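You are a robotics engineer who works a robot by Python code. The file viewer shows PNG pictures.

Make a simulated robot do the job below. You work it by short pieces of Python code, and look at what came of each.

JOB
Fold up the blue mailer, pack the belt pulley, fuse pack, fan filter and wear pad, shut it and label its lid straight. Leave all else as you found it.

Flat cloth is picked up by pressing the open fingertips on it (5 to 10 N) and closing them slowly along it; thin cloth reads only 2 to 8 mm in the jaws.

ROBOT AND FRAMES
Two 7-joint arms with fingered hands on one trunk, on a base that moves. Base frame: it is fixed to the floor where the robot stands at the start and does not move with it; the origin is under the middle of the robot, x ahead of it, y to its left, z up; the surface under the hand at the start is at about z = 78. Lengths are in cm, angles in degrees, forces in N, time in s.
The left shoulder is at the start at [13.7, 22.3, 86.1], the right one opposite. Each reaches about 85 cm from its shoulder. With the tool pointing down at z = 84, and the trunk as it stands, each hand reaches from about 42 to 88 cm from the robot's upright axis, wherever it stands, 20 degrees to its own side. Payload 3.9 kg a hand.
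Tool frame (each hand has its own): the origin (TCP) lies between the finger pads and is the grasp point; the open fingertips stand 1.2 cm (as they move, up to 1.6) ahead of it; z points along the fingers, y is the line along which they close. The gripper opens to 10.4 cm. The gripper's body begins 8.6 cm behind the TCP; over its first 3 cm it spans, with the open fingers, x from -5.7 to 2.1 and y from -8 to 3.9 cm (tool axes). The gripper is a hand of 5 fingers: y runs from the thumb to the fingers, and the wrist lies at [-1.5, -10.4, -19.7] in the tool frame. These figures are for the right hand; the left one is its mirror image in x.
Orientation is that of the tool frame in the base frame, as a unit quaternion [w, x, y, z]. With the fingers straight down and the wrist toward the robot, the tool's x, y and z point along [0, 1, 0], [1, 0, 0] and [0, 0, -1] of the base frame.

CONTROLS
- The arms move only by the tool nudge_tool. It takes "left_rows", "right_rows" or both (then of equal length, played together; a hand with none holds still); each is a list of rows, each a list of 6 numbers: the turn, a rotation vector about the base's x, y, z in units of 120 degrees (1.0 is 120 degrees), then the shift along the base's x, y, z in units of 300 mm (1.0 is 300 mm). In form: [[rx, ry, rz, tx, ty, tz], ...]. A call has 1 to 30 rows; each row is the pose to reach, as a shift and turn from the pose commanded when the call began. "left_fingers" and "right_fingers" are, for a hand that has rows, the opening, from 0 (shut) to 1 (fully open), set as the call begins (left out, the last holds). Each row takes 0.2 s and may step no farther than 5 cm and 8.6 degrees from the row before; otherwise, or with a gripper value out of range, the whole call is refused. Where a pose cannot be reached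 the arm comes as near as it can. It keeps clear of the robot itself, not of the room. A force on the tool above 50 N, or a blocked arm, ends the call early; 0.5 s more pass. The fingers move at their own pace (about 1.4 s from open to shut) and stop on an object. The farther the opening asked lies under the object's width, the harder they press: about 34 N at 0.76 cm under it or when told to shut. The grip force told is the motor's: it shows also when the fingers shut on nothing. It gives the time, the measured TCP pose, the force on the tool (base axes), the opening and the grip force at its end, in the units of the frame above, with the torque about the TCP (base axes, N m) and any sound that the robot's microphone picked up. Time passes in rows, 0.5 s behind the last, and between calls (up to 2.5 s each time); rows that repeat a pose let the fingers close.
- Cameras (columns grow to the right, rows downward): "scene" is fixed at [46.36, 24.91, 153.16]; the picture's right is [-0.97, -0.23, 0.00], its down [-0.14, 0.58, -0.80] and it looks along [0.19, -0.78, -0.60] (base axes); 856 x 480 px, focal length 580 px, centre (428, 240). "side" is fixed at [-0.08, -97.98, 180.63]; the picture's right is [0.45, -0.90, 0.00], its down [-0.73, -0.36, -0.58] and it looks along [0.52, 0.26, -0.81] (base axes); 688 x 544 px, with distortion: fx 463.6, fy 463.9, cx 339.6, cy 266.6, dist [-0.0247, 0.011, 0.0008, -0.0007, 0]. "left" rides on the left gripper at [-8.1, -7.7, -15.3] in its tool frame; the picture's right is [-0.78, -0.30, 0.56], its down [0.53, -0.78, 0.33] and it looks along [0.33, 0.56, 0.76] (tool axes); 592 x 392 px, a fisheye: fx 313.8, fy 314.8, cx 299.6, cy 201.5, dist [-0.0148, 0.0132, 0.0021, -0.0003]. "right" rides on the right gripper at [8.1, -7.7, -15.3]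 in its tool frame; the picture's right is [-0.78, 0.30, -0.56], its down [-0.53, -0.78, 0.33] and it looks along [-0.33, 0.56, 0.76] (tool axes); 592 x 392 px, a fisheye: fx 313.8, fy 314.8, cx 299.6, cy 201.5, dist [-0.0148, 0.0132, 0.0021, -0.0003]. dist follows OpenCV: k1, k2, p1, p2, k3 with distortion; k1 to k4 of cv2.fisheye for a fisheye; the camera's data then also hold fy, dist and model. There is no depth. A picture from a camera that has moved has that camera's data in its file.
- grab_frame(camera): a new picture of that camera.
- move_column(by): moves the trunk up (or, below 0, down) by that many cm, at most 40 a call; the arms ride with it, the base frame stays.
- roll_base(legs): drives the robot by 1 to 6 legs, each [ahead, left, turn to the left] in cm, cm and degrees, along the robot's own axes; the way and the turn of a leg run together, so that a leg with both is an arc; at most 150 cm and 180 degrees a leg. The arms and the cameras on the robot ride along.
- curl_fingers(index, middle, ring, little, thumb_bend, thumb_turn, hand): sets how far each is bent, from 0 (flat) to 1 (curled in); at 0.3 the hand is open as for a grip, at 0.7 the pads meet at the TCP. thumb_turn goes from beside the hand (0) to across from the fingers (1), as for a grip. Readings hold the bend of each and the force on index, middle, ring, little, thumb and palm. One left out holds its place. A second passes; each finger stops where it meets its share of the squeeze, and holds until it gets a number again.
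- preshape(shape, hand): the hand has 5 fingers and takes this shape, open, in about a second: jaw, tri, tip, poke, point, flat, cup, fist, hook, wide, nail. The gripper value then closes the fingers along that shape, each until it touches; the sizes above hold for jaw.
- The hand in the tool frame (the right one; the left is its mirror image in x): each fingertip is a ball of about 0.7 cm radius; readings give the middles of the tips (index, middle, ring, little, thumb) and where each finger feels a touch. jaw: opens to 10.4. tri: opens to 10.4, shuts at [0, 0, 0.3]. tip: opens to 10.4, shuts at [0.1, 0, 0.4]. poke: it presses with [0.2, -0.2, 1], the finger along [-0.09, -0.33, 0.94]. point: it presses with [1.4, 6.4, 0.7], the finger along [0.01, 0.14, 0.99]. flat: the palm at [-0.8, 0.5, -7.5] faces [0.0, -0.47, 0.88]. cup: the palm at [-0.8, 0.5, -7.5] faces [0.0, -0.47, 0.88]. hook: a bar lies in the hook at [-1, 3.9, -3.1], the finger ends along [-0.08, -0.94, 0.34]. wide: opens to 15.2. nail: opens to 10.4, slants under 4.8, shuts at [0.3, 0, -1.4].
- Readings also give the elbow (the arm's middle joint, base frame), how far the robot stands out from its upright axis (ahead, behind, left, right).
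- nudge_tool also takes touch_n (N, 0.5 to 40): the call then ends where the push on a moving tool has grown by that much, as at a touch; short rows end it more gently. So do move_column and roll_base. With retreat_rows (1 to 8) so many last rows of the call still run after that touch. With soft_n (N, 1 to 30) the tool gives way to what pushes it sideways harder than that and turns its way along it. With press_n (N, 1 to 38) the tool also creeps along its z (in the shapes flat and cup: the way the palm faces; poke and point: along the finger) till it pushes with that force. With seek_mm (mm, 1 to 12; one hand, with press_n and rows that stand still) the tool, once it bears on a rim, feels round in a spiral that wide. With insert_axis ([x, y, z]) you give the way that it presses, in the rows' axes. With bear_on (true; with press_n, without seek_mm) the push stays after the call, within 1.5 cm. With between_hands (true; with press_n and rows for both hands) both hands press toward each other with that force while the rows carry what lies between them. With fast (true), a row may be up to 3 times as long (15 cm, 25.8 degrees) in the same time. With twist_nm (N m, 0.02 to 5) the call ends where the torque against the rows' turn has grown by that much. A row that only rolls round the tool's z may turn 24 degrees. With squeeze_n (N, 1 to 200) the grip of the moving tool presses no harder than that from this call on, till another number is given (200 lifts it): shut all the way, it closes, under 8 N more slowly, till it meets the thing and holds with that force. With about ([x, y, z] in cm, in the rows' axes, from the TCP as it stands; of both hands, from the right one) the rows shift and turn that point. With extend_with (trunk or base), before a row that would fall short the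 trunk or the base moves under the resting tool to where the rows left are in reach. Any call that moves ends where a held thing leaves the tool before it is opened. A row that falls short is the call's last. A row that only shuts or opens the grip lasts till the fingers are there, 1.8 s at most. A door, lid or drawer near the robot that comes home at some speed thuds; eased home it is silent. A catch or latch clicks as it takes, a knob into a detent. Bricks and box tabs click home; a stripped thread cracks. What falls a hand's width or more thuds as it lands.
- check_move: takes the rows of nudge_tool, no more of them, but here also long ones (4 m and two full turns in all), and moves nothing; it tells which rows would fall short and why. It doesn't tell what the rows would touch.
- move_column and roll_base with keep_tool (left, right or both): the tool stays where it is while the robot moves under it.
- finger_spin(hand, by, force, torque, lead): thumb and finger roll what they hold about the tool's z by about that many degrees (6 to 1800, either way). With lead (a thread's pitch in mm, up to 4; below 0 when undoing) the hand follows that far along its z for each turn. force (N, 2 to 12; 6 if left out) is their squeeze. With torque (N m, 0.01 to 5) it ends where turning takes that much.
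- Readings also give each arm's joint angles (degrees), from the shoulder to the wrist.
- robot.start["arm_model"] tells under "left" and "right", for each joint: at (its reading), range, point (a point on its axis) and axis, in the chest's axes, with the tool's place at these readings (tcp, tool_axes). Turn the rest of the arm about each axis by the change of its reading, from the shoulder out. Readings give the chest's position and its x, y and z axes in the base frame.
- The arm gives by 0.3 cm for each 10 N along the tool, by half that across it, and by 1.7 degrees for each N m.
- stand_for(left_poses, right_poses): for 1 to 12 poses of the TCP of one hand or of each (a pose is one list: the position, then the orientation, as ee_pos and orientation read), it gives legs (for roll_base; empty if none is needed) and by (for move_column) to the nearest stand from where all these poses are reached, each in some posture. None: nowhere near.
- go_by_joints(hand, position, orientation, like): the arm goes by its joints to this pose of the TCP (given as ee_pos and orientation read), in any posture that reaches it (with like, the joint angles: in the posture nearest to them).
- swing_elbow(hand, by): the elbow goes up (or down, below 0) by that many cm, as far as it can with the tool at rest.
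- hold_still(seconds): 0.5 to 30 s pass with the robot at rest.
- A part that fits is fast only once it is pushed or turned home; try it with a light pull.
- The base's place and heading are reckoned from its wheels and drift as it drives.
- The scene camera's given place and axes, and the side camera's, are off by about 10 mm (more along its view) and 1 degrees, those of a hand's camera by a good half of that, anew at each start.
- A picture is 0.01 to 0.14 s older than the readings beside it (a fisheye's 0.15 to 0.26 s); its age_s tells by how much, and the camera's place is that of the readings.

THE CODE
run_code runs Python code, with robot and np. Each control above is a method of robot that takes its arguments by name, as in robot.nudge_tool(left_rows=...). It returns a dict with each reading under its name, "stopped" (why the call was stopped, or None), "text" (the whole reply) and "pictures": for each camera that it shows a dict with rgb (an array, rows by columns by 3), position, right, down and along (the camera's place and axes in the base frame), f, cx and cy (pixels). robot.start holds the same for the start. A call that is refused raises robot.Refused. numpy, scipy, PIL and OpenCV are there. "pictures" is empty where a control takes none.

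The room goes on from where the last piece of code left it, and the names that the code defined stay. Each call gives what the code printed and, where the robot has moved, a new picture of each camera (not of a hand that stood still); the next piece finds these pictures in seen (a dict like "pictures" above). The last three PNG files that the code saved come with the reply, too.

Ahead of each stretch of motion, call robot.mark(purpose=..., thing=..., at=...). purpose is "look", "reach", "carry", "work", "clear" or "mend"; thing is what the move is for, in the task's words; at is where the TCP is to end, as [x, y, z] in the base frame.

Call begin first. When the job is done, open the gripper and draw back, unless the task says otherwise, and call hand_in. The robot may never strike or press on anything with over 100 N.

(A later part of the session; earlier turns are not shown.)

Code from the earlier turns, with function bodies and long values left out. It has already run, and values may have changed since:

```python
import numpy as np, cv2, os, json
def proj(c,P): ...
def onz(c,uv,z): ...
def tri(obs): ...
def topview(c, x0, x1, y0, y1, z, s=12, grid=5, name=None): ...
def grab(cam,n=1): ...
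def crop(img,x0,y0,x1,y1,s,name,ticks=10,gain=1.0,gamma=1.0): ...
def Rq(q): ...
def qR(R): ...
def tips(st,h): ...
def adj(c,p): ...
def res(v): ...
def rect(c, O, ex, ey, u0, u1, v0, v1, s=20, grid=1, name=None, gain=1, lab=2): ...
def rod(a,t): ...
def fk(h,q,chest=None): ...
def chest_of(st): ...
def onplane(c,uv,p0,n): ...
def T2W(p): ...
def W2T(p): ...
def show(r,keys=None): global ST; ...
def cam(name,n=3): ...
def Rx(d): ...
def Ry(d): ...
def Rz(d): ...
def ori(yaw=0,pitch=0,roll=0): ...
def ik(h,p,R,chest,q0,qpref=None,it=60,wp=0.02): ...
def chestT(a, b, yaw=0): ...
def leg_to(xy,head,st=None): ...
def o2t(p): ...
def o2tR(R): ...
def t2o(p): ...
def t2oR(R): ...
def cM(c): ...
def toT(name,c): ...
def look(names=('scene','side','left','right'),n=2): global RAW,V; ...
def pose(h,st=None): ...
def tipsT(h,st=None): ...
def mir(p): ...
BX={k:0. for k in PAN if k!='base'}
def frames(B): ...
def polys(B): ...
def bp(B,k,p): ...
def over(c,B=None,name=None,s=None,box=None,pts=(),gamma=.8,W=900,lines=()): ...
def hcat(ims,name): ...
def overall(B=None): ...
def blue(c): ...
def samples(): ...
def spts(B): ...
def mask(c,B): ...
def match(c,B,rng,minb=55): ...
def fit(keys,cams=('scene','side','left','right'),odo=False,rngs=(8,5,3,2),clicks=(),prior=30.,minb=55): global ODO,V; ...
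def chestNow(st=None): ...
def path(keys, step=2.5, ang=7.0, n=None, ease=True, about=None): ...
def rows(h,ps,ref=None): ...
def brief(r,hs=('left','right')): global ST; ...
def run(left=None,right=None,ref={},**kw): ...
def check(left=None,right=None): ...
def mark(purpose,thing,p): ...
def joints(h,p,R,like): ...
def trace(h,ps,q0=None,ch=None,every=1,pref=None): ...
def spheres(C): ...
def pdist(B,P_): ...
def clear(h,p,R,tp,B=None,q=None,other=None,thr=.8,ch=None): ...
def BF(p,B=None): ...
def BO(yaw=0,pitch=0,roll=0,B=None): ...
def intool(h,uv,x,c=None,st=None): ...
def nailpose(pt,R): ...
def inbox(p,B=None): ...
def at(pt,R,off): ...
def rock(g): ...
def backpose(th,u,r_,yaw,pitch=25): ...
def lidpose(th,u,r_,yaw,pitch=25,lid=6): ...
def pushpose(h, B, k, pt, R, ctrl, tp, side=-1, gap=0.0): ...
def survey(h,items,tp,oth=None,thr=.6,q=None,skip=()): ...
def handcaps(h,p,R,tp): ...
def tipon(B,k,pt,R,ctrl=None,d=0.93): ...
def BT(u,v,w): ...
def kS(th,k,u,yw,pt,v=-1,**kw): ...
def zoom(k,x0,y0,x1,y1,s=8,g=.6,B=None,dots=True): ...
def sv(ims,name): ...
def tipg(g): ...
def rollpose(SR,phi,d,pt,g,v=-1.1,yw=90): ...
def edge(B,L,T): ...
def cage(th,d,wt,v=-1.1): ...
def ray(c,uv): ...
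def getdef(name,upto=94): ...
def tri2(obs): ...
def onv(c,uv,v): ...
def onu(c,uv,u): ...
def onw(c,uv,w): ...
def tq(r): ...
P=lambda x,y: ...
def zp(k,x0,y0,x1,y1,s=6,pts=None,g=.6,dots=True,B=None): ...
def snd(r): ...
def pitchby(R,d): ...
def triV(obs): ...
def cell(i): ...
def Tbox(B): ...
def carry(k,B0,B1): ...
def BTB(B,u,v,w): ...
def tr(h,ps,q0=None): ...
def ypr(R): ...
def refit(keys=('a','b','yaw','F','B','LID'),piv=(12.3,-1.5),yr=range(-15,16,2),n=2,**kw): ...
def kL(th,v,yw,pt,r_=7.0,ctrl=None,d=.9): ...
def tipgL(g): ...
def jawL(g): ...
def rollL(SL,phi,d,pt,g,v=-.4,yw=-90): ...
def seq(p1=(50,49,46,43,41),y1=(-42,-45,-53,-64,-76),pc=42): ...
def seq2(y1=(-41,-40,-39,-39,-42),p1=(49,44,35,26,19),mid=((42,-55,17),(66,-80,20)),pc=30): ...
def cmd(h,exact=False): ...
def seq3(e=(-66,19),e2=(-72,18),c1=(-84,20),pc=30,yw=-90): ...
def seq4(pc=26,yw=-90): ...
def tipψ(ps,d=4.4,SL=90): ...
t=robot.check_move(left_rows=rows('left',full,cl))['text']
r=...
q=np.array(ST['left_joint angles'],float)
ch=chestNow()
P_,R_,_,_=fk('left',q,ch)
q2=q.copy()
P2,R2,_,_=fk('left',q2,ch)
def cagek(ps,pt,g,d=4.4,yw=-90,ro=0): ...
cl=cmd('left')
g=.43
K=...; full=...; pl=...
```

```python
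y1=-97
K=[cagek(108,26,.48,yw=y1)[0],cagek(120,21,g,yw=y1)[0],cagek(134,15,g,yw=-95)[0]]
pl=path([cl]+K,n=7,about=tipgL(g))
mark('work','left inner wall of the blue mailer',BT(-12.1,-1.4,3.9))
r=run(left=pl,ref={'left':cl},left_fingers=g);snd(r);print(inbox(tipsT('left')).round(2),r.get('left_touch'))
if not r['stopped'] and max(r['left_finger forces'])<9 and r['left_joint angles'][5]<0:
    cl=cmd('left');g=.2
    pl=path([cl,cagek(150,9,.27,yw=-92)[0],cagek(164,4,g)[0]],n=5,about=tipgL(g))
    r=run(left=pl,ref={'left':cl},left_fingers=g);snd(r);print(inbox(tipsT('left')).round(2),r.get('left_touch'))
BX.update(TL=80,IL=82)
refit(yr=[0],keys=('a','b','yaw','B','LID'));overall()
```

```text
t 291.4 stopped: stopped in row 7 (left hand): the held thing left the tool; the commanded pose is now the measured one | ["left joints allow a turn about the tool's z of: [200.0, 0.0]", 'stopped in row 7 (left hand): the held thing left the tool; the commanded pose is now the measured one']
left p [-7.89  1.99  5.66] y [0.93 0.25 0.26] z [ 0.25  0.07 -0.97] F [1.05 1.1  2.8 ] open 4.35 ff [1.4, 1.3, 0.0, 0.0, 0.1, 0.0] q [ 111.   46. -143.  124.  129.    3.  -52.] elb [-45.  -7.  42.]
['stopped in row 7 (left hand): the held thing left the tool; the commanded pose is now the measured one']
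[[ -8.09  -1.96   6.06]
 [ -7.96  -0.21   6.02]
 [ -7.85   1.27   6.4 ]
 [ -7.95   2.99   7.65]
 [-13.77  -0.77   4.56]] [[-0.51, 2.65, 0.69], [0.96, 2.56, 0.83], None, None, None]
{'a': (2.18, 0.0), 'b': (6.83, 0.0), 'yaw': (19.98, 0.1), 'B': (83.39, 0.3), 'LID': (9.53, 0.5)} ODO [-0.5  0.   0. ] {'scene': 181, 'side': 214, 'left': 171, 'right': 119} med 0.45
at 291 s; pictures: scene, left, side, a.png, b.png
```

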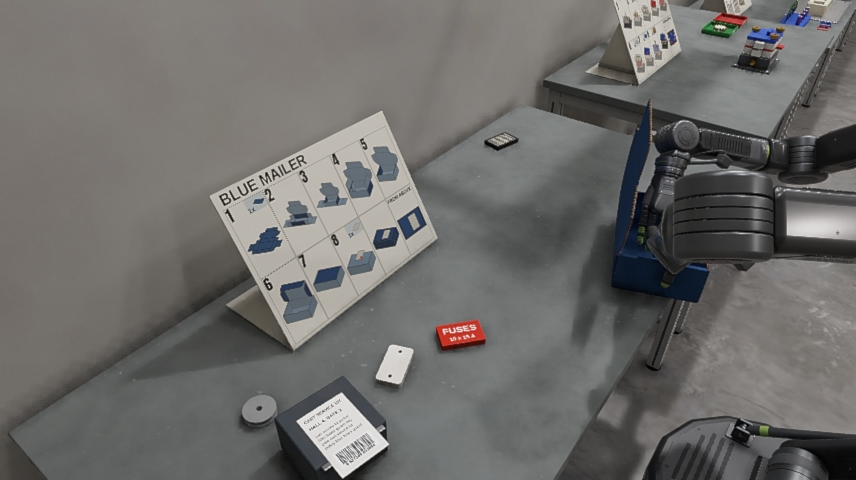

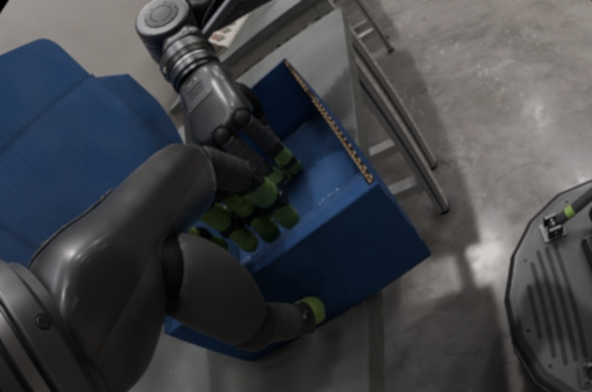

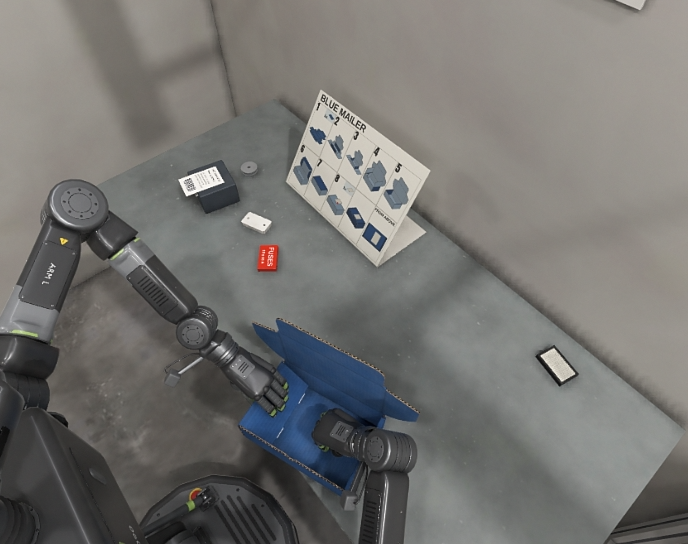

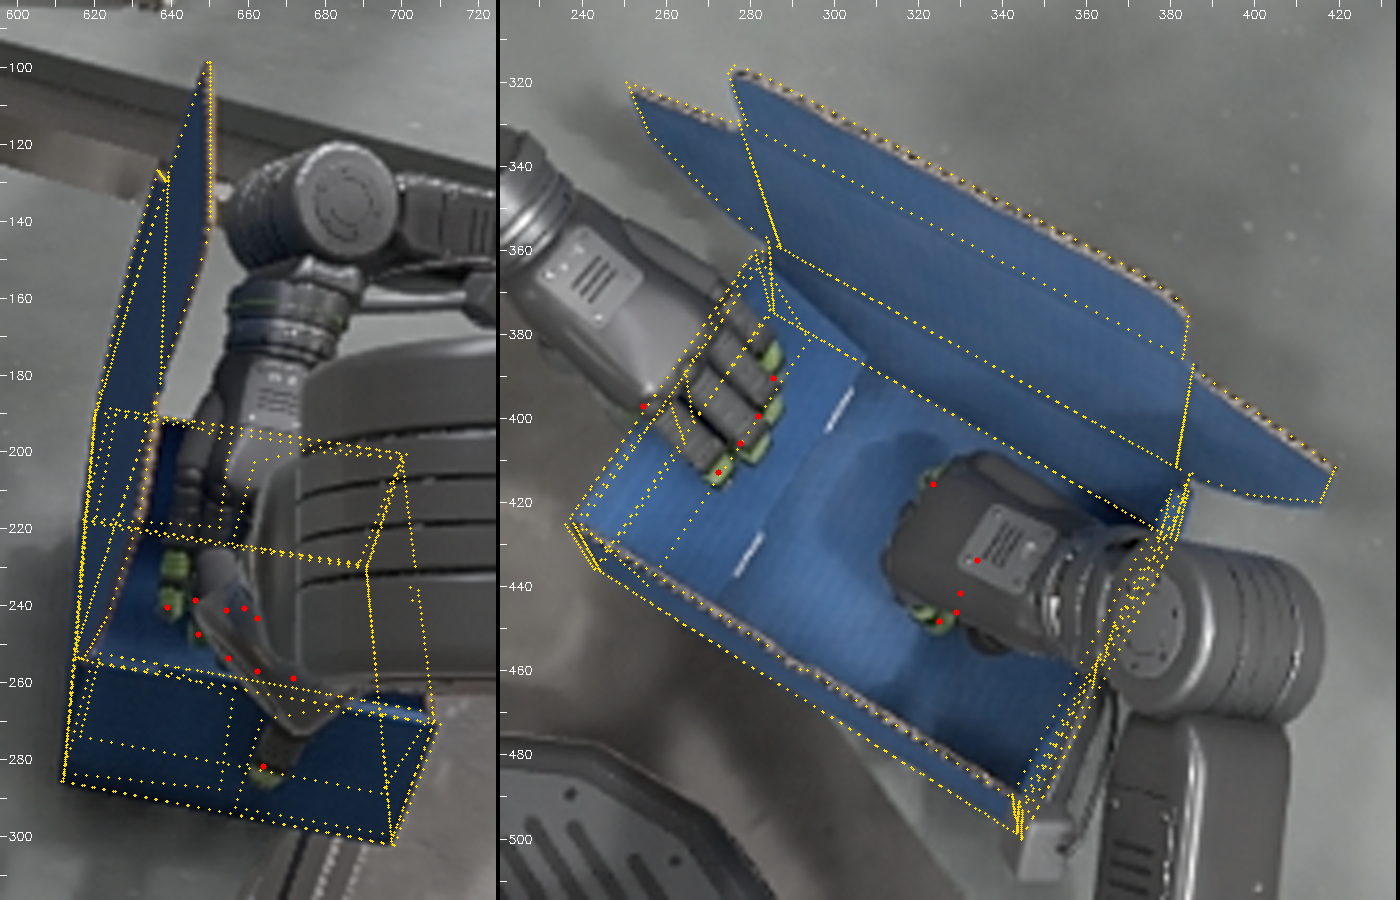

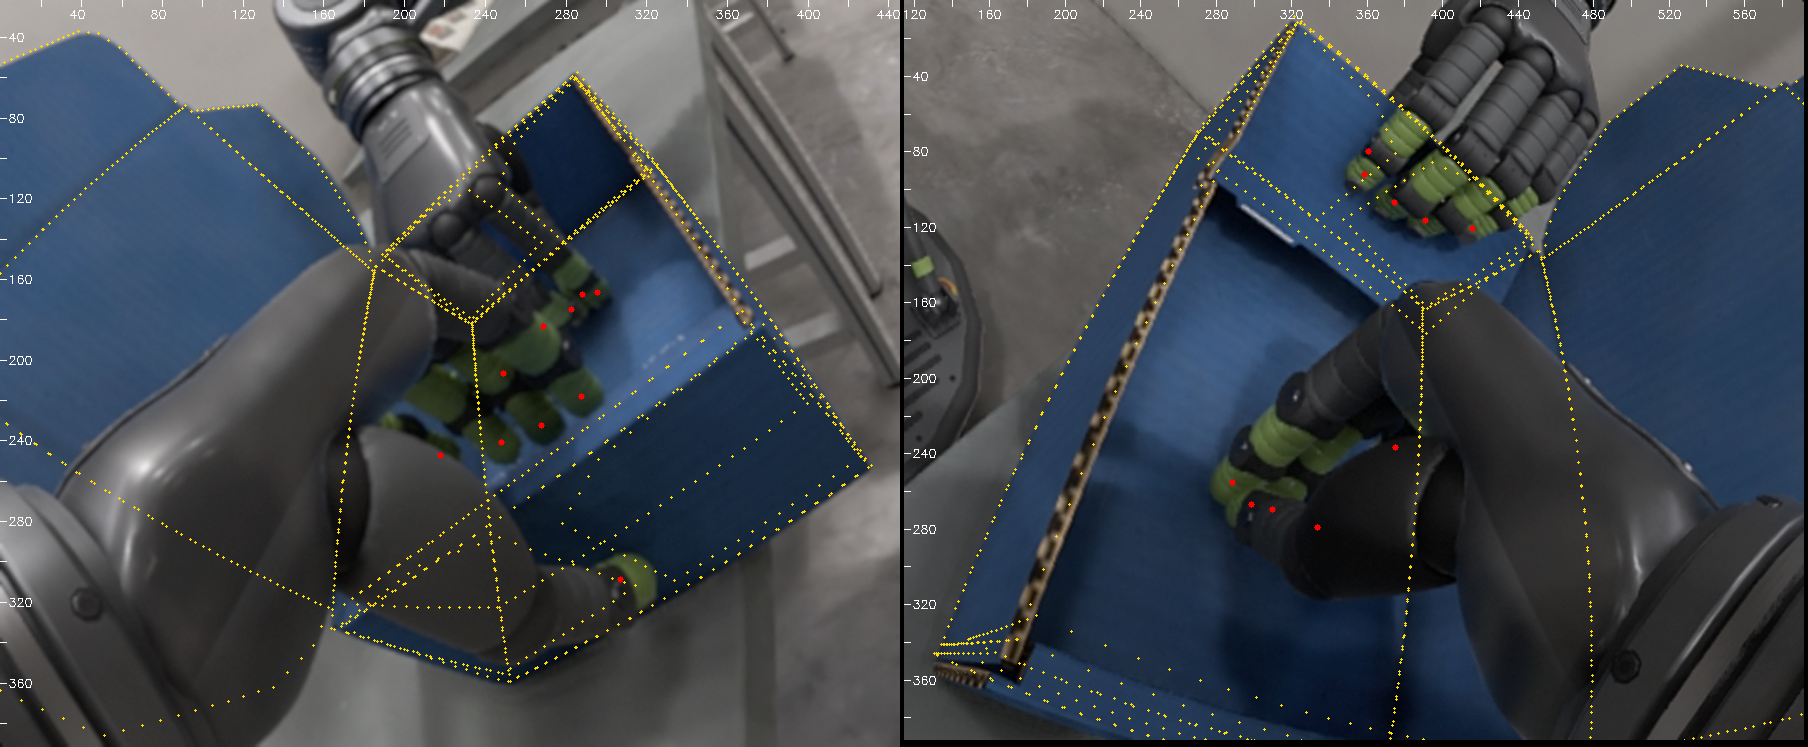

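```python
cl=cmd('left');print(ypr(cl[1]))
for y,p1,p2 in[(-92,9,4),(-95,10,6),(-95,13,12),(-90,14,13),(-100,10,5)]:
    pl=path([cl,cagek(150,p1,.27,yw=y)[0],cagek(164,p2,.2,yw=y)[0]],n=5,about=tipgL(.2))
    full=pl+path([pl[-1],cagek(177,p2-3,.08,yw=y)[0]],n=3)
    print(y,p1,p2,robot.check_move(left_rows=rows('left',full,cl))['text'][:130].split('\n')[0],tr('left',full)[1][[1,4,-1]].round().tolist())
```

```text
[-75.1  15.2   0.2]
-92 9 4 left hand would fall short: row 4, 5, 6, 7, 8 (row 4: joint 3, 5 at its end (1 is at the shoulder); short by 0.5 cm and 4.0 degree [[116.0, 38.0, -146.0, 125.0, 138.0, 8.0, -53.0], [121.0, 30.0, -146.0, 126.0, 153.0, 10.0, -60.0], [123.0, 26.0, -146.0, 126.0, 156.0, 10.0, -59.0]]
-95 10 6 left hand would fall short: row 5, 6, 7, 8 (row 5: joint 3, 5 at its end (1 is at the shoulder); short by 0.5 cm and 3.0 degrees;  [[114.0, 40.0, -146.0, 124.0, 131.0, 6.0, -49.0], [119.0, 33.0, -146.0, 124.0, 142.0, 7.0, -54.0], [121.0, 29.0, -146.0, 125.0, 146.0, 7.0, -55.0]]
-95 13 12 every row is in reach [[112.0, 43.0, -145.0, 123.0, 128.0, 5.0, -48.0], [112.0, 41.0, -146.0, 123.0, 129.0, 5.0, -49.0], [115.0, 38.0, -146.0, 124.0, 137.0, 6.0, -54.0]]
-90 14 13 every row is in reach [[113.0, 42.0, -146.0, 125.0, 134.0, 9.0, -53.0], [112.0, 41.0, -146.0, 126.0, 145.0, 12.0, -63.0], [115.0, 39.0, -146.0, 126.0, 151.0, 12.0, -66.0]]
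-100 10 5 every row is in reach [[111.0, 43.0, -143.0, 122.0, 122.0, -1.0, -44.0], [117.0, 35.0, -146.0, 121.0, 109.0, -1.0, -25.0], [120.0, 30.0, -146.0, 122.0, 111.0, 1.0, -23.0]]
at 291 s; pictures: scene, side
```

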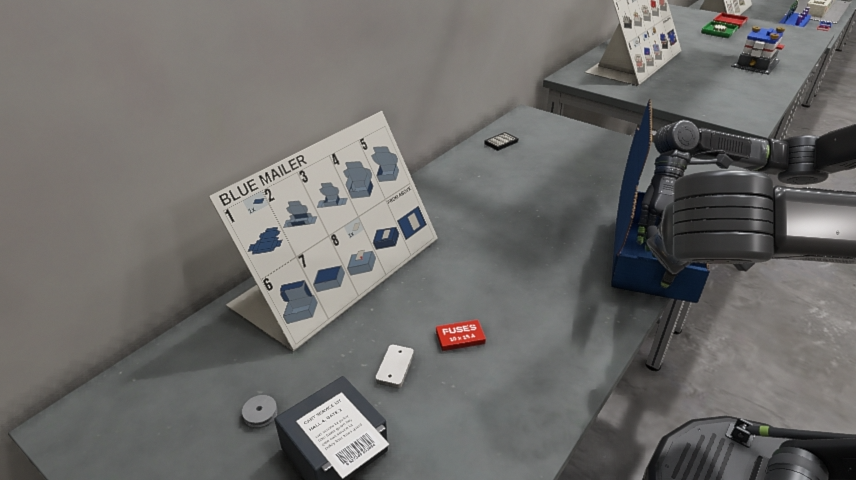

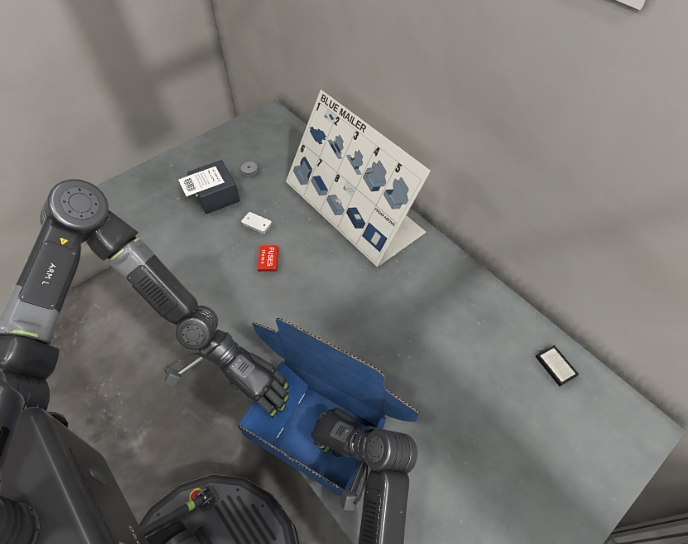

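```python
y=-96
kF=(BT(-12.05,-1.3,3.75),BO(y,10))
pl=path([cl,cagek(150,13,.27,yw=y)[0],cagek(164,11.5,.17,yw=y)[0],kF],n=6,ease=False)+[kF]*2
print([inbox(p).round(1) for p,_ in pl])
t=robot.check_move(left_rows=rows('left',pl,cl))['text'];print(t[:130])
if t.startswith('every row'):
    r=run(left=pl,ref={'left':cl},left_fingers=0.0,squeeze_n=12);snd(r);print(inbox(tipsT('left')).round(2),r.get('left_touch'),r['left_bend'],r['left_finger_force'])
    refit(yr=[0],keys=('a','b','yaw','B','LID'));overall()
```

```text
[array([-11.2,  -1.2,   5.2]), array([-11.2,  -1.2,   4.8]), array([-11.3,  -1.2,   4.5]), array([-11.5,  -1.2,   4.2]), array([-11.8,  -1.3,   4. ]), array([-12. ,  -1.3,   3.8]), array([-12. ,  -1.3,   3.8]), array([-12. ,  -1.3,   3.8])]
every row is in reach
left fingertips at the last pose, as now bent (base frame): [[20.0, -71.0, 82.0], [21.6, -71.2, 82.0], [23.2
t 293.6 stopped: None | ["left joints allow a turn about the tool's z of: [200.0, 0.0]"]
left p [-8.67  1.58  3.68] y [0.95 0.24 0.18] z [ 0.17  0.04 -0.98] F [-1.87  1.05  1.7 ] open 2.79 ff [3.8, 1.8, 0.0, 0.0, 7.4, 0.0] q [ 112.   42. -147.  123.  144.    3.  -64.] elb [-43.  -6.  43.]
[]
[[ -9.88  -1.99   3.82]
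 [ -9.68  -0.36   3.73]
 [ -9.63   1.31   4.05]
 [ -9.62   2.76   5.17]
 [-13.16  -1.12   3.32]] [[-0.71, 1.78, 0.45], [1.14, 1.59, 0.4], None, None, [0.06, -0.57, 0.22]] [0.59, 0.6, 0.6, 0.6, 0.63, 1.0] 12.0
{'a': (2.19, 0.0), 'b': (6.84, 0.0), 'yaw': (19.89, 0.1), 'B': (83.18, 0.3), 'LID': (11.16, 0.5)} ODO [-0.5  0.   0. ] {'scene': 186, 'side': 216, 'left': 153, 'right': 119} med 0.5
at 294 s; pictures: scene, left, side, a.png, b.png
```

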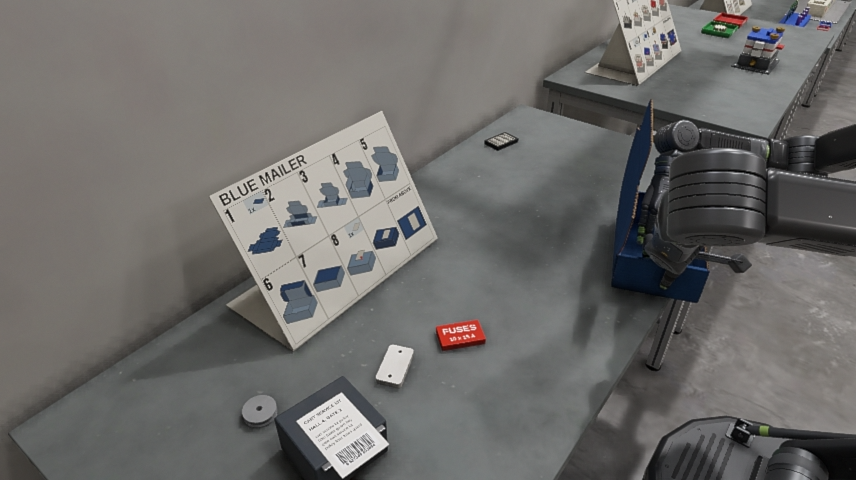

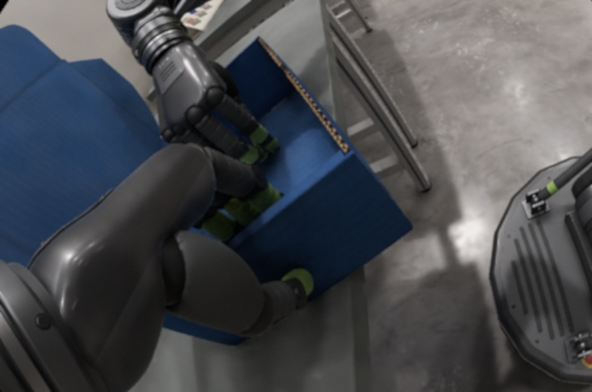

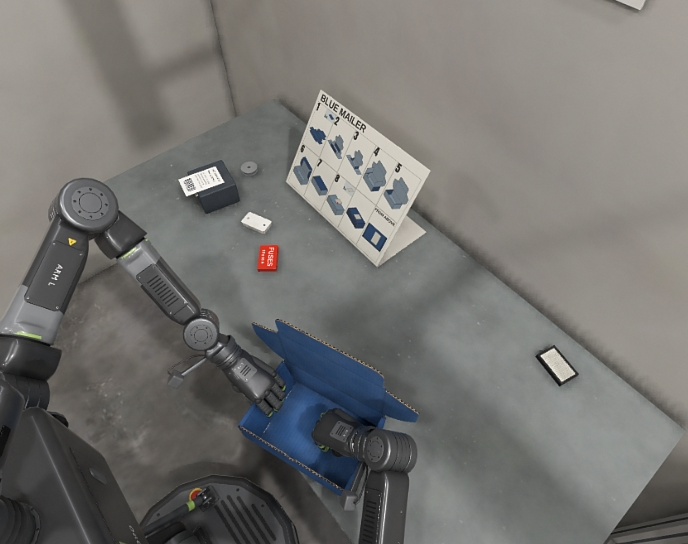

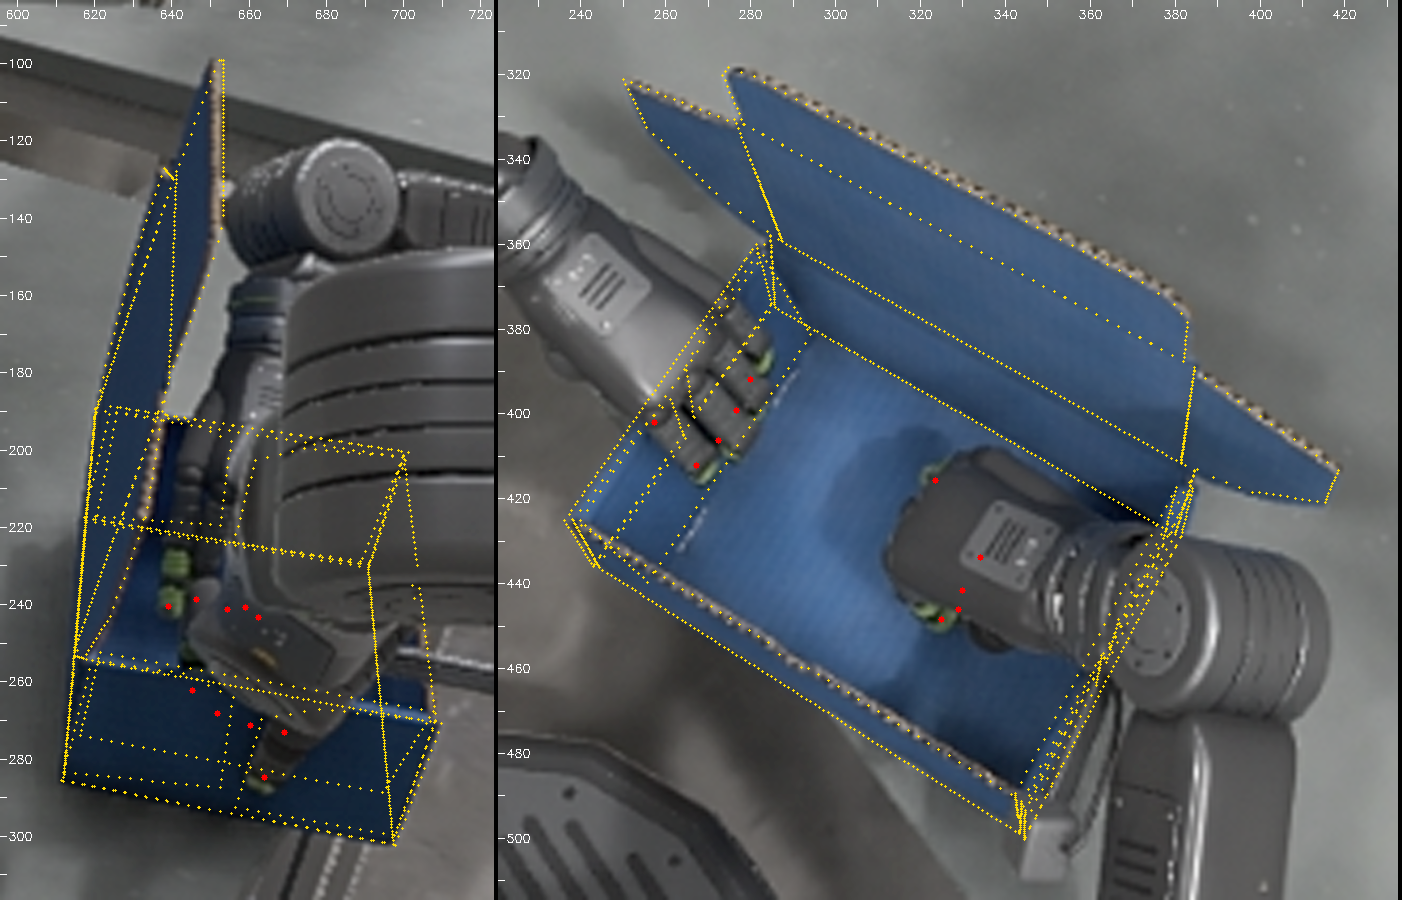

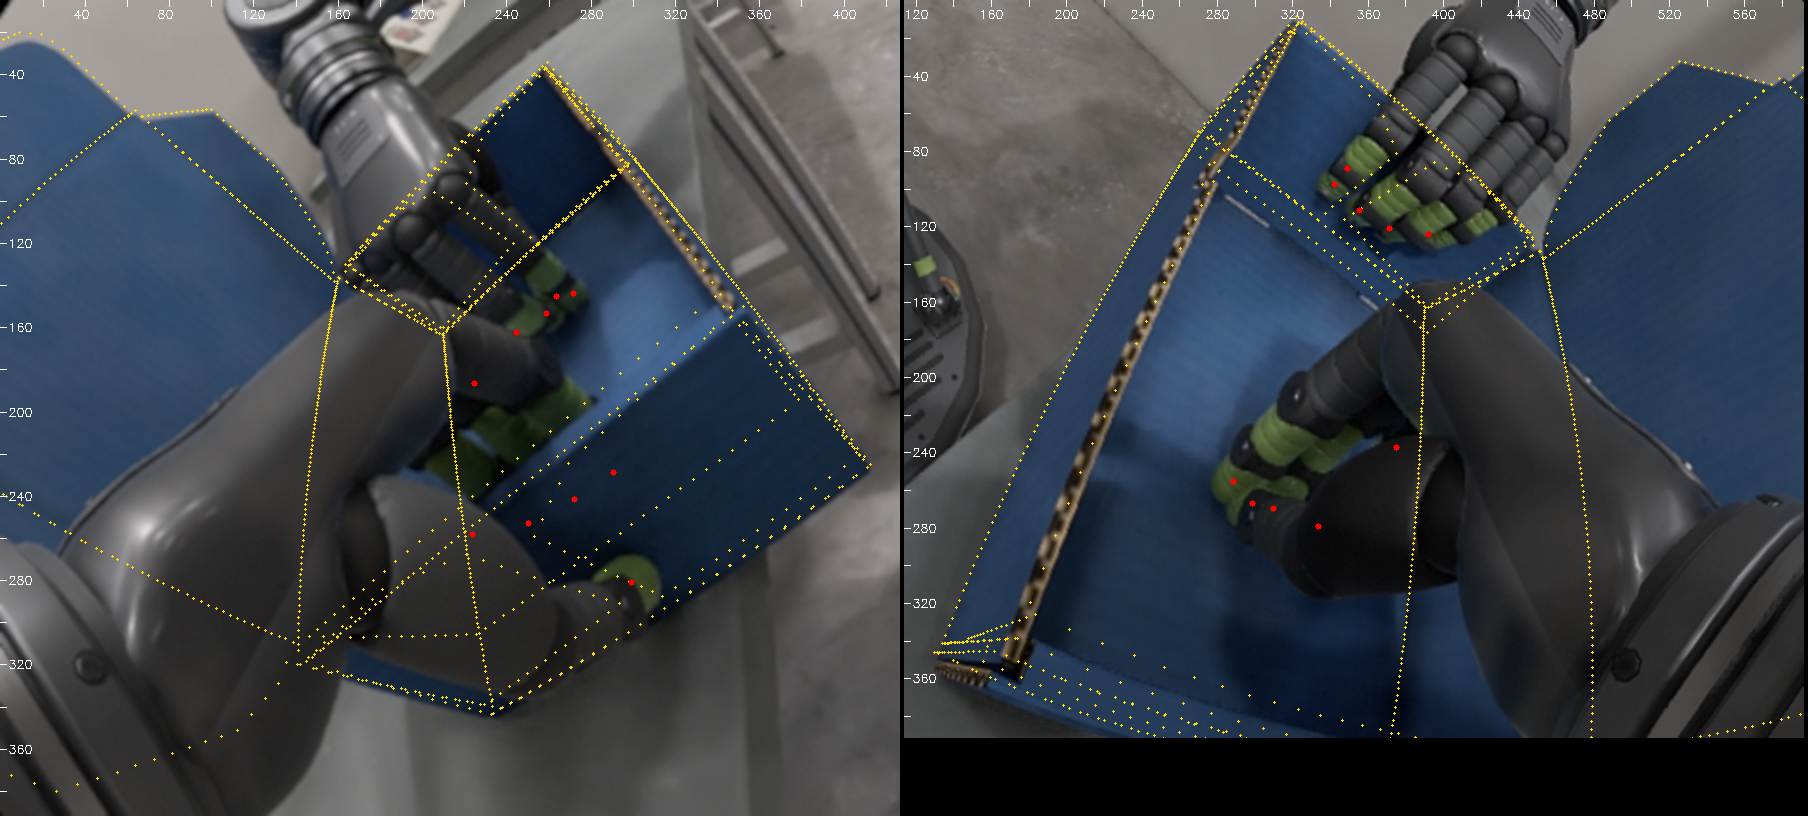

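```python
for n in ['run','path','rows','brief','look','fit','refit','overall','zp','survey','tipon','carry','BTB','BO','cmd','tr','check','joints']:
    try:
        print(getdef(n))
    except Exception as e:
        print(n,'ERR',e)
print(BX)
```

```text
(16, "def run(left=None,right=None,ref={},**kw):\n    if left is not None and right is not None:\n        n=max(len(left),len(right));left=left+[left[-1]]*(n-len(left));right=right+[right[-1]]*(n-len(right))\n    a={}\n    if left is not None: a['left_rows']=rows('left',left,ref.get('left'))\n    if right is not None: a['right_rows']=rows('right',right,ref.get('right'))\n    r=robot.nudge_tool(**a,**kw);brief(r,[h for h,x in(('left',left),('right',right)) if x is not None]);return r")
(16, 'def path(keys,step=2.5,ang=7.,n=None,ease=True,about=None):\n    # smooth path through key poses (p,R); first key = where the hand is. about: tool point that follows the spline\n    ab=np.zeros(3) if about is None else np.array(about,float)\n    ps=np.array([k[0]+k[1]@ab for k in keys],float);Rs=Rot.from_matrix(np.array([k[1] for k in keys]))\n    d=[max(np.linalg.norm(ps[i+1]-ps[i])/step,np.degrees((Rs[i+1]*Rs[i].inv()).magnitude())/ang,.05) for i in range(len(ps)-1)]\n    s=np.r_[0,np.cumsum(d)];sp=PchipInterpolator(s,ps,axis=0) if len(ps)>2 else (lambda t:ps[0]+(ps[1]-ps[0])*t/s[-1]);sl=Slerp(s,Rs)\n    N=n or max(1,int(np.ceil(s[-1]+(1 if ease and s[-1]>2 else 0))))\n    while True:\n        w=np.ones(N)\n        if ease and N>3: w[0]=w[-1]=.5\n        ts=np.minimum(np.cumsum(w)/w.sum()*s[-1],s[-1]);out=[]\n        for t in ts: R=sl(t).as_matrix();out.append((np.array(sp(t))-R@ab,R))\n        al=[keys[0]]+out\n        ok=all(np.linalg.norm(al[i+1][0]-al[i][0])<4.8 and np.degrees(Rot.from_matrix(al[i+1][1]@al[i][1].T).magnitude())<8.3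 for i in range(N))\n        if ok or n: return out\n        N+=1')
(16, 'def rows(h,ps,ref=None):\n    p0,R0=ref or pose(h);out=[]\n    for p,R in ps:\n        rv=Rot.from_matrix(t2oR(R)@t2oR(R0).T).as_rotvec();out.append([float(x) for x in np.r_[np.degrees(rv)/120,(t2o(p)-t2o(p0))/30]])\n    return out')
(16, "def brief(r,hs=('left','right')):\n    global ST\n    ST=r;LOG.append({k:v for k,v in r.items() if k!='pictures'})\n    t=r['text'].split('\\n');print('t',r.get('time_s'),'stopped:',r['stopped'],'|',[x for x in t if not x.startswith(('left_','right_','time_s','chest','trunk','robot x','stands out'))])\n    for h in hs:\n        p,R=pose(h);print(h,'p',p,'y',R[:,1],'z',R[:,2],'F',TM.T@np.array(r[h+'_wrist_force']),'open',r[h+'_opening'],'ff',r[h+'_finger forces'],'q',np.round(r[h+'_joint angles']),'elb',o2t(r[h+'_elbow']).round())")
(13, "def look(names=('scene','side','left','right'),n=2):\n    global V,RAW\n    RAW={k:grab(k,n) for k in names};V={k:toT(k,RAW[k]) for k in names};return V")
(14, "def fit(keys,cams=('scene','side','left','right'),odo=False,rngs=(8,5,3,2),clicks=(),prior=30.,minb=55):\n    global ODO,V\n    x0=np.array([BX[k] for k in keys]+(list(ODO) if odo else []),float);x=x0.copy();nk=len(keys)\n    def setx(x):\n        global ODO\n        B=dict(BX);B.update(zip(keys,x[:nk]))\n        if odo: ODO=np.array(x[nk:])\n        return B,{k:toT(k,RAW[k]) for k in RAW}\n    for rg in rngs:\n        B,C=setx(x);M={k:match(C[k],B,rg,minb) for k in cams}\n        def f(x):\n            B,C=setx(x);P_,_=spts(B);r=[(x-x0)/prior]\n            for k,(I,Q,N) in M.items():\n                if len(I): r.append(((proj(C[k],P_[I])-Q)*N).sum(1)*(1 if k in('scene','side') else .5))\n            for k,pan,p,uv in clicks: r.append(3*(proj(C[k],bp(B,pan,p))[0]-uv))\n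            return np.concatenate(r)\n        s=least_squares(f,x,loss='soft_l1' if rg>4 else 'cauchy',f_scale=.7,diff_step=None,x_scale=1.);x=s.x\n    B,V=setx(x);BX.update(B)\n    sd=np.sqrt(np.diag(np.linalg.pinv(s.jac.T@s.jac)))\n    print({k:(round(float(BX[k]),2),round(float(e),1)) for k,e in zip(keys,sd)},'ODO',ODO,{k:len(M[k][0]) for k in M},'med',np.median(np.abs(s.fun)).round(2))")
None
(13, "def overall(B=None):\n    tp=np.vstack([tipsT('left'),tipsT('right')])\n    hcat([over(V[k],B,pts=tp) for k in('scene','side')],'a.png');hcat([over(V[k],B,pts=tp) for k in('left','right')],'b.png')")
None
(47, "def survey(h,items,tp,oth=None,thr=.6,q=None,skip=()):\n    q=ST[h+'_joint angles'] if q is None else q\n    for lab,(p,R),B in items:\n        q,e,er,pts=ik(h,p,R,chestNow(),q,it=25)\n        print(lab,q.round(),round(e,1),'elb',pts[3].round(),'wr',pts[5].round(),{k:v for k,v in clear(h,p,R,tp,B,q,oth,thr).items() if k.split('/')[1] not in skip})\n    return q")
(55, 'def tipon(B,k,pt,R,ctrl=None,d=0.93): return at(bp(B,k,(*pt,-d)),R,IT if ctrl is None else ctrl)')
(34, "def carry(p,R): return (BF(inbox(p),BT),Rz(BT['yaw']-BX['yaw'])@R)")
None
(24, "def BO(yaw=0,pitch=0,roll=0,B=None): return ori((B or BX)['yaw']+yaw,pitch,roll)")
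(49, "def cmd(h):\n    t=robot.check_move(**{h+'_rows':[[0.,0,0,0,0,0]]})['text']\n    m=re.search(h+r' fingertips at the last pose[^:]*: (\\[\\[.*?\\]\\])',t);tc=o2t(np.array(json.loads(m.group(1))))\n    p,R=pose(h);d=(tc-tipsT(h)).mean(0)\n    return (p+(d if np.linalg.norm(d)>.18 else 0),R)")
None
(16, "def check(left=None,right=None):\n    a={}\n    if left is not None: a['left_rows']=rows('left',left)\n    if right is not None: a['right_rows']=rows('right',right)\n    print(robot.check_move(**a)['text'])")
(16, 'def joints(h,p,R,like):\n    r=robot.go_by_joints(hand=h,position=[float(x) for x in t2o(p)],orientation=qR(t2oR(R)),like=[float(x) for x in like]);brief(r,[h]);return r')
{'F': 91, 'B': np.float64(83.17933013306573), 'LID': np.float64(11.162649118528963), 'TK': np.float64(1.2865653243984296), 'EFR': 90, 'EBR': 90, 'SR': 90, 'TR': 90, 'IR': 90, 'DR': np.float64(0.856344398483549), 'EFL': 90, 'EBL': 90, 'SL': 90, 'TL': 80, 'IL': 82, 'DL': 0, 'a': np.float64(2.1911229219485193), 'b': np.float64(6.8360564749130015), 'yaw': np.float64(19.89355673657679), 'tilt': 0, 'roll': 0, 'w': 0}
at 294 s; pictures: none, as the robot has not moved
```

```python
look();overall()
print(getdef('frames')); print(getdef('clear')); print(getdef('handcaps'));print(getdef('ori'))
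print(ST['text'])
```

```text
(13, "def frames(B):\n    R=Rz(B['yaw']);t=np.array([B['a'],B['b'],0.15+B['w']])\n    if B['tilt']: Q=Rx(B['tilt']);R=Q@R;t=Q@t   # about the table's edge\n    if B['roll']: R=R@Ry(B['roll'])\n    Fm={'base':(R,t)}\n    for k,(par,p,ax,_) in PAN.items():\n        if par is None: continue\n        Rp,tp=Fm[par];p=np.array([*p,0.]);Ri=rod(np.array([*ax,0.]),np.radians(B[k]));Fm[k]=(Rp@Ri,tp+Rp@(p-Ri@p))\n    return Fm")
(24, "def clear(h,p,R,tp,B=None,q=None,other=None,thr=.8,ch=None):\n    C=handcaps(h,p,R,tp)\n    if q is not None:\n        pts=fk(h,q,ch or chestNow())[2];C+=[('fore',pts[3],pts[5],4.),('elb',pts[3],pts[3]+.01,5.3)]\n    N,P_,r_=spheres(C);out={}\n    D=pdist(B or BX,P_);D['table']=np.hypot(np.maximum(P_[:,2],0),np.maximum(-P_[:,1],0))+np.where((P_[:,2]<0)&(P_[:,1]>0),P_[:,2],0)\n    if other is not None:\n        N2,P2_,r2=spheres(other);D['other']=(np.linalg.norm(P_[:,None]-P2_[None],axis=2)-r2[None]).min(1)-1.2\n    for k,d in D.items():\n        for n in set(N):\n            m=(d-r_)[N==n].min()\n            if m<thr: out[n+'/'+k]=round(float(m),1)\n    return out")
(55, "def handcaps(h,p,R,tp):\n    s=np.array([1 if h=='right' else -1,1,1.]);C=_hc(h,p,R,tp);t=np.array(tp,float)*s\n    for i in range(4):\n        if t[i][2]<-4 and t[i][1]<1:\n            k=FL[i]/8.8;a=MCP[i];pip=a+np.array([0,-.4,4.7])*k;dip=a+np.array([0,-2.9,4.6])*k\n            C=[c for c in C if c[0]!='f%d'%i]+[('f%d'%i,p+R@(x*s),p+R@(y*s),r) for x,y,r in((a,pip,.95),(pip,dip,.85),(dip,t[i],.75))]\n    return C")
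(11, 'def ori(yaw=0,pitch=0,roll=0): return Rz(yaw)@Rx(pitch)@Ry(roll)@RD')
time_s: 293.6
left_ee_pos: [21.11, -68.15, 81.86]
left_orientation: [0.088, 0.993, -0.08, -0.009]
left_wrist_force: [1.7, 1.3, 1.7]
left_mean force: [1.01, 0.95, 2.47]
left_moment: [0.04, -0.04, 0.02]
left_opening: 2.79
left_finger_force: 12.0
left_shape: jaw
left_bend: [0.59, 0.6, 0.6, 0.6, 0.63, 1.0]
left_finger forces: [3.8, 1.8, 0.0, 0.0, 7.4, 0.0]
left_fingertips: [[-0.54, 2.16, 0.25], [1.1, 2.18, 0.34], [2.77, 2.11, -0.01], [4.21, 2.18, -1.14], [-0.01, -1.23, 0.15]]
left_touch: [[-0.71, 1.78, 0.45], [1.14, 1.59, 0.4], -, -, [0.06, -0.57, 0.22]]
left_joint angles: [112.3, 41.7, -146.6, 123.1, 144.1, 3.2, -64.5]
left_elbow: [27.85, -33.61, 120.72]
right_ee_pos: [20.42, -84.63, 79.4]
right_orientation: [0.005, 0.057, 0.997, 0.052]
right_wrist_force: [-2.5, -3.4, 13.2]
right_mean force: [-1.47, -2.88, 13.61]
right_still pressing with: 14
right_moment: [-0.03, 0.01, 0.01]
right_opening: 0.0
right_finger_force: 20.2
right_shape: jaw
right_bend: [0.71, 0.71, 0.71, 0.44, 0.72, 1.0]
right_finger forces: [0.0, 0.0, 0.1, 0.0, 0.1, 0.0]
right_fingertips: [[0.71, 0.27, 0.37], [-1.01, 0.16, 0.3], [-2.75, 0.28, 0.0], [-4.36, 4.15, -1.23], [-0.1, -0.19, 0.12]]
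right_joint angles: [43.1, 28.3, -44.9, 92.8, 85.4, -83.8, -63.6]
right_elbow: [-8.35, -104.8, 92.39]
left joints allow a turn about the tool's z of: [200.0, 0.0]
trunk travel left (down, up): [-26.1, 13.0]
robot x, y, heading: [-14.32, -61.89, -23.7]
stands out: [51.8, 38.9, 51.0, 44.5]
chest position: [-15.35, -61.62, 114.67]
chest axes: [[0.9132, -0.4027, -0.0625], [0.4035, 0.915, -0.0002], [0.0573, -0.025, 0.998]]
at 294 s; pictures: a.png, b.png
```

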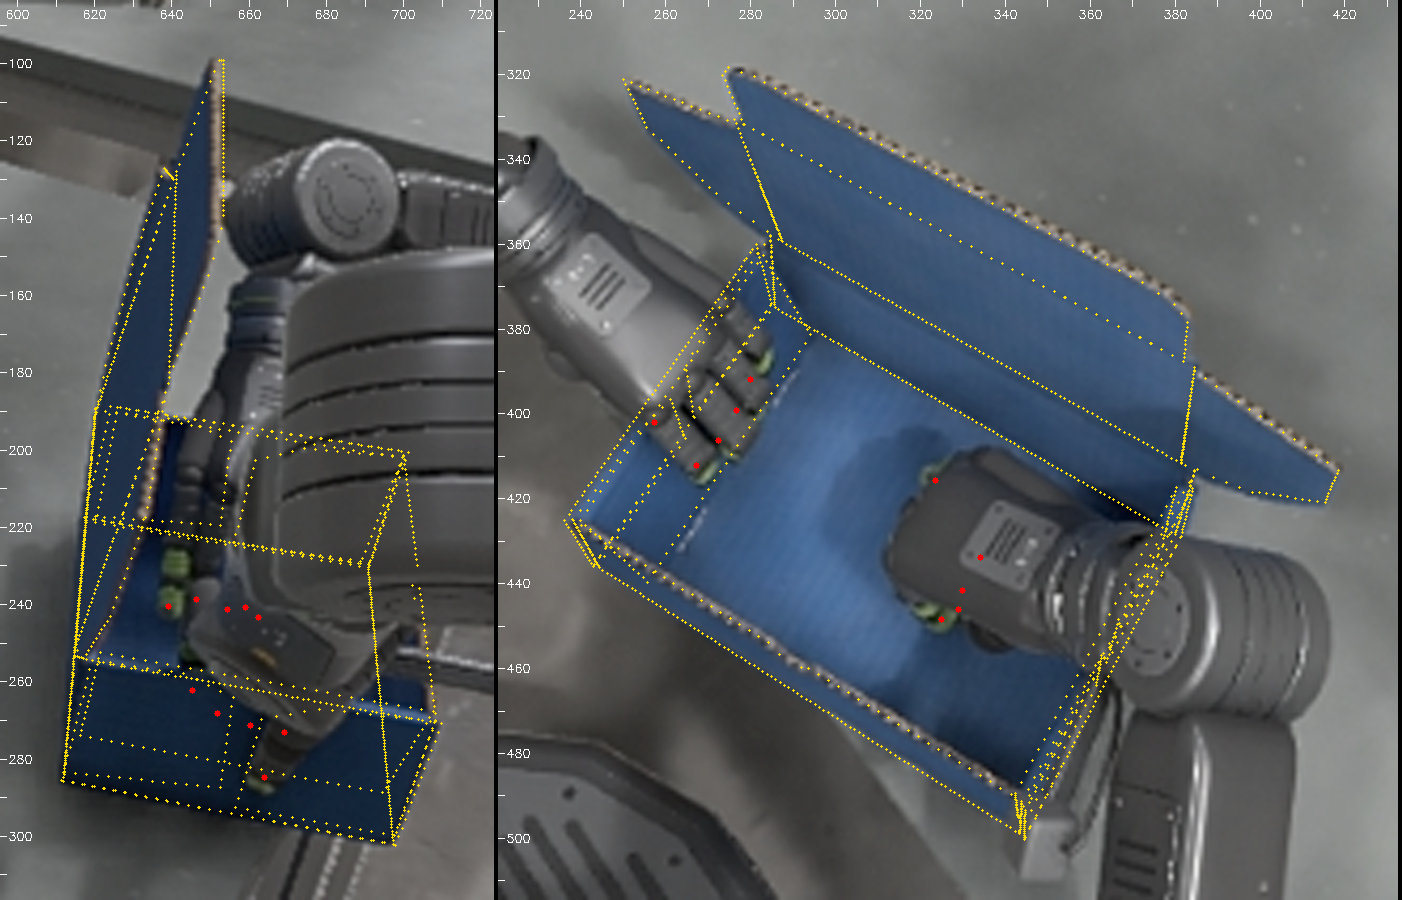

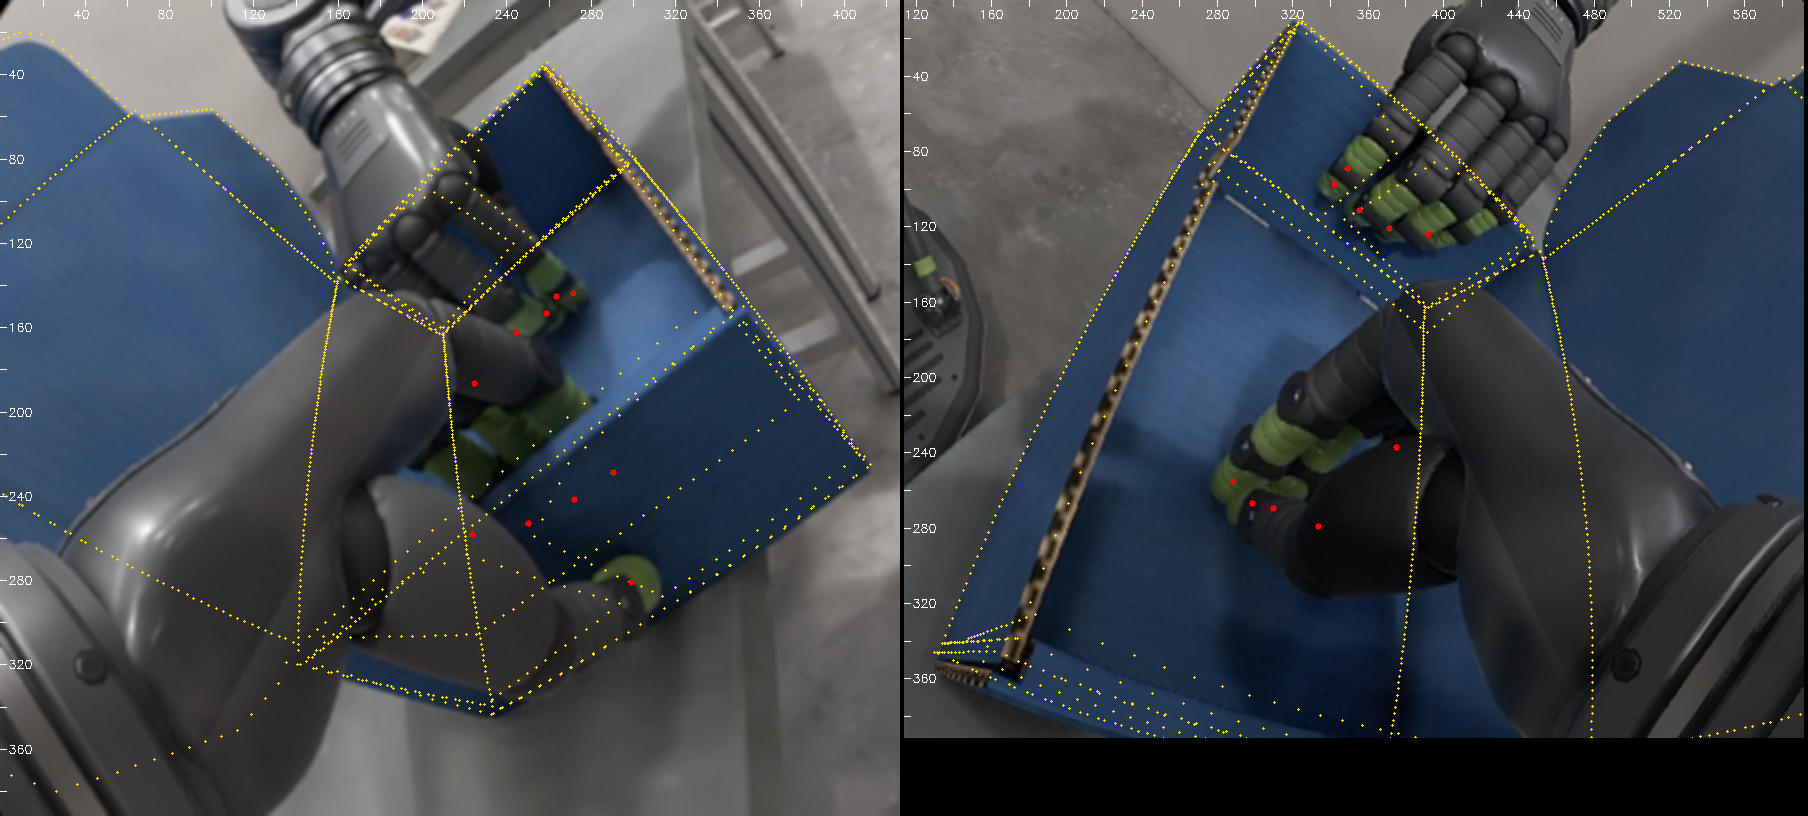

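```python
mark('work','mailer left inner wall',pose('left')[0])
r=robot.hold_still(seconds=2);brief(r);snd(r)
print(r['left_bend'],r['left_fingertips'],r.get('left_touch'),r['left_mean force'])
print(inbox(tipsT('left')))
```

```text
t 295.6 stopped: None | []
left p [-8.64  1.57  3.72] y [0.95 0.24 0.18] z [ 0.17  0.04 -0.98] F [-1.76  1.31  1.4 ] open 2.64 ff [4.0, 2.1, 0.3, 0.1, 7.7, 0.1] q [ 112.   42. -147.  123.  144.    3.  -64.] elb [-43.  -6.  43.]
right p [6.74 7.47 1.22] y [-0.95 -0.29  0.1 ] z [-0.1  -0.03 -0.99] F [ 3.76 -0.12 14.1 ] open 0.0 ff [0.0, 0.0, 0.0, 0.0, 0.0, 0.1] q [ 43.  28. -45.  93.  85. -84. -64.] elb [ 37. -11.  14.]
[]
[0.59, 0.6, 0.61, 0.61, 0.63, 1.0] [[-0.51, 2.17, 0.4], [1.1, 2.18, 0.34], [2.7, 1.98, -0.01], [4.15, 2.1, -1.23], [-0.01, -1.23, 0.15]] [[-0.67, 1.69, 0.33], [0.99, 1.41, 0.4], None, None, [0.12, -0.67, 0.16]] [1.94, 1.15, 2.46]
[[ -9.84  -2.     3.72]
 [ -9.67  -0.4    3.77]
 [ -9.76   1.22   4.06]
 [ -9.71   2.68   5.27]
 [-13.16  -1.15   3.35]]
at 296 s; pictures: scene, side
```

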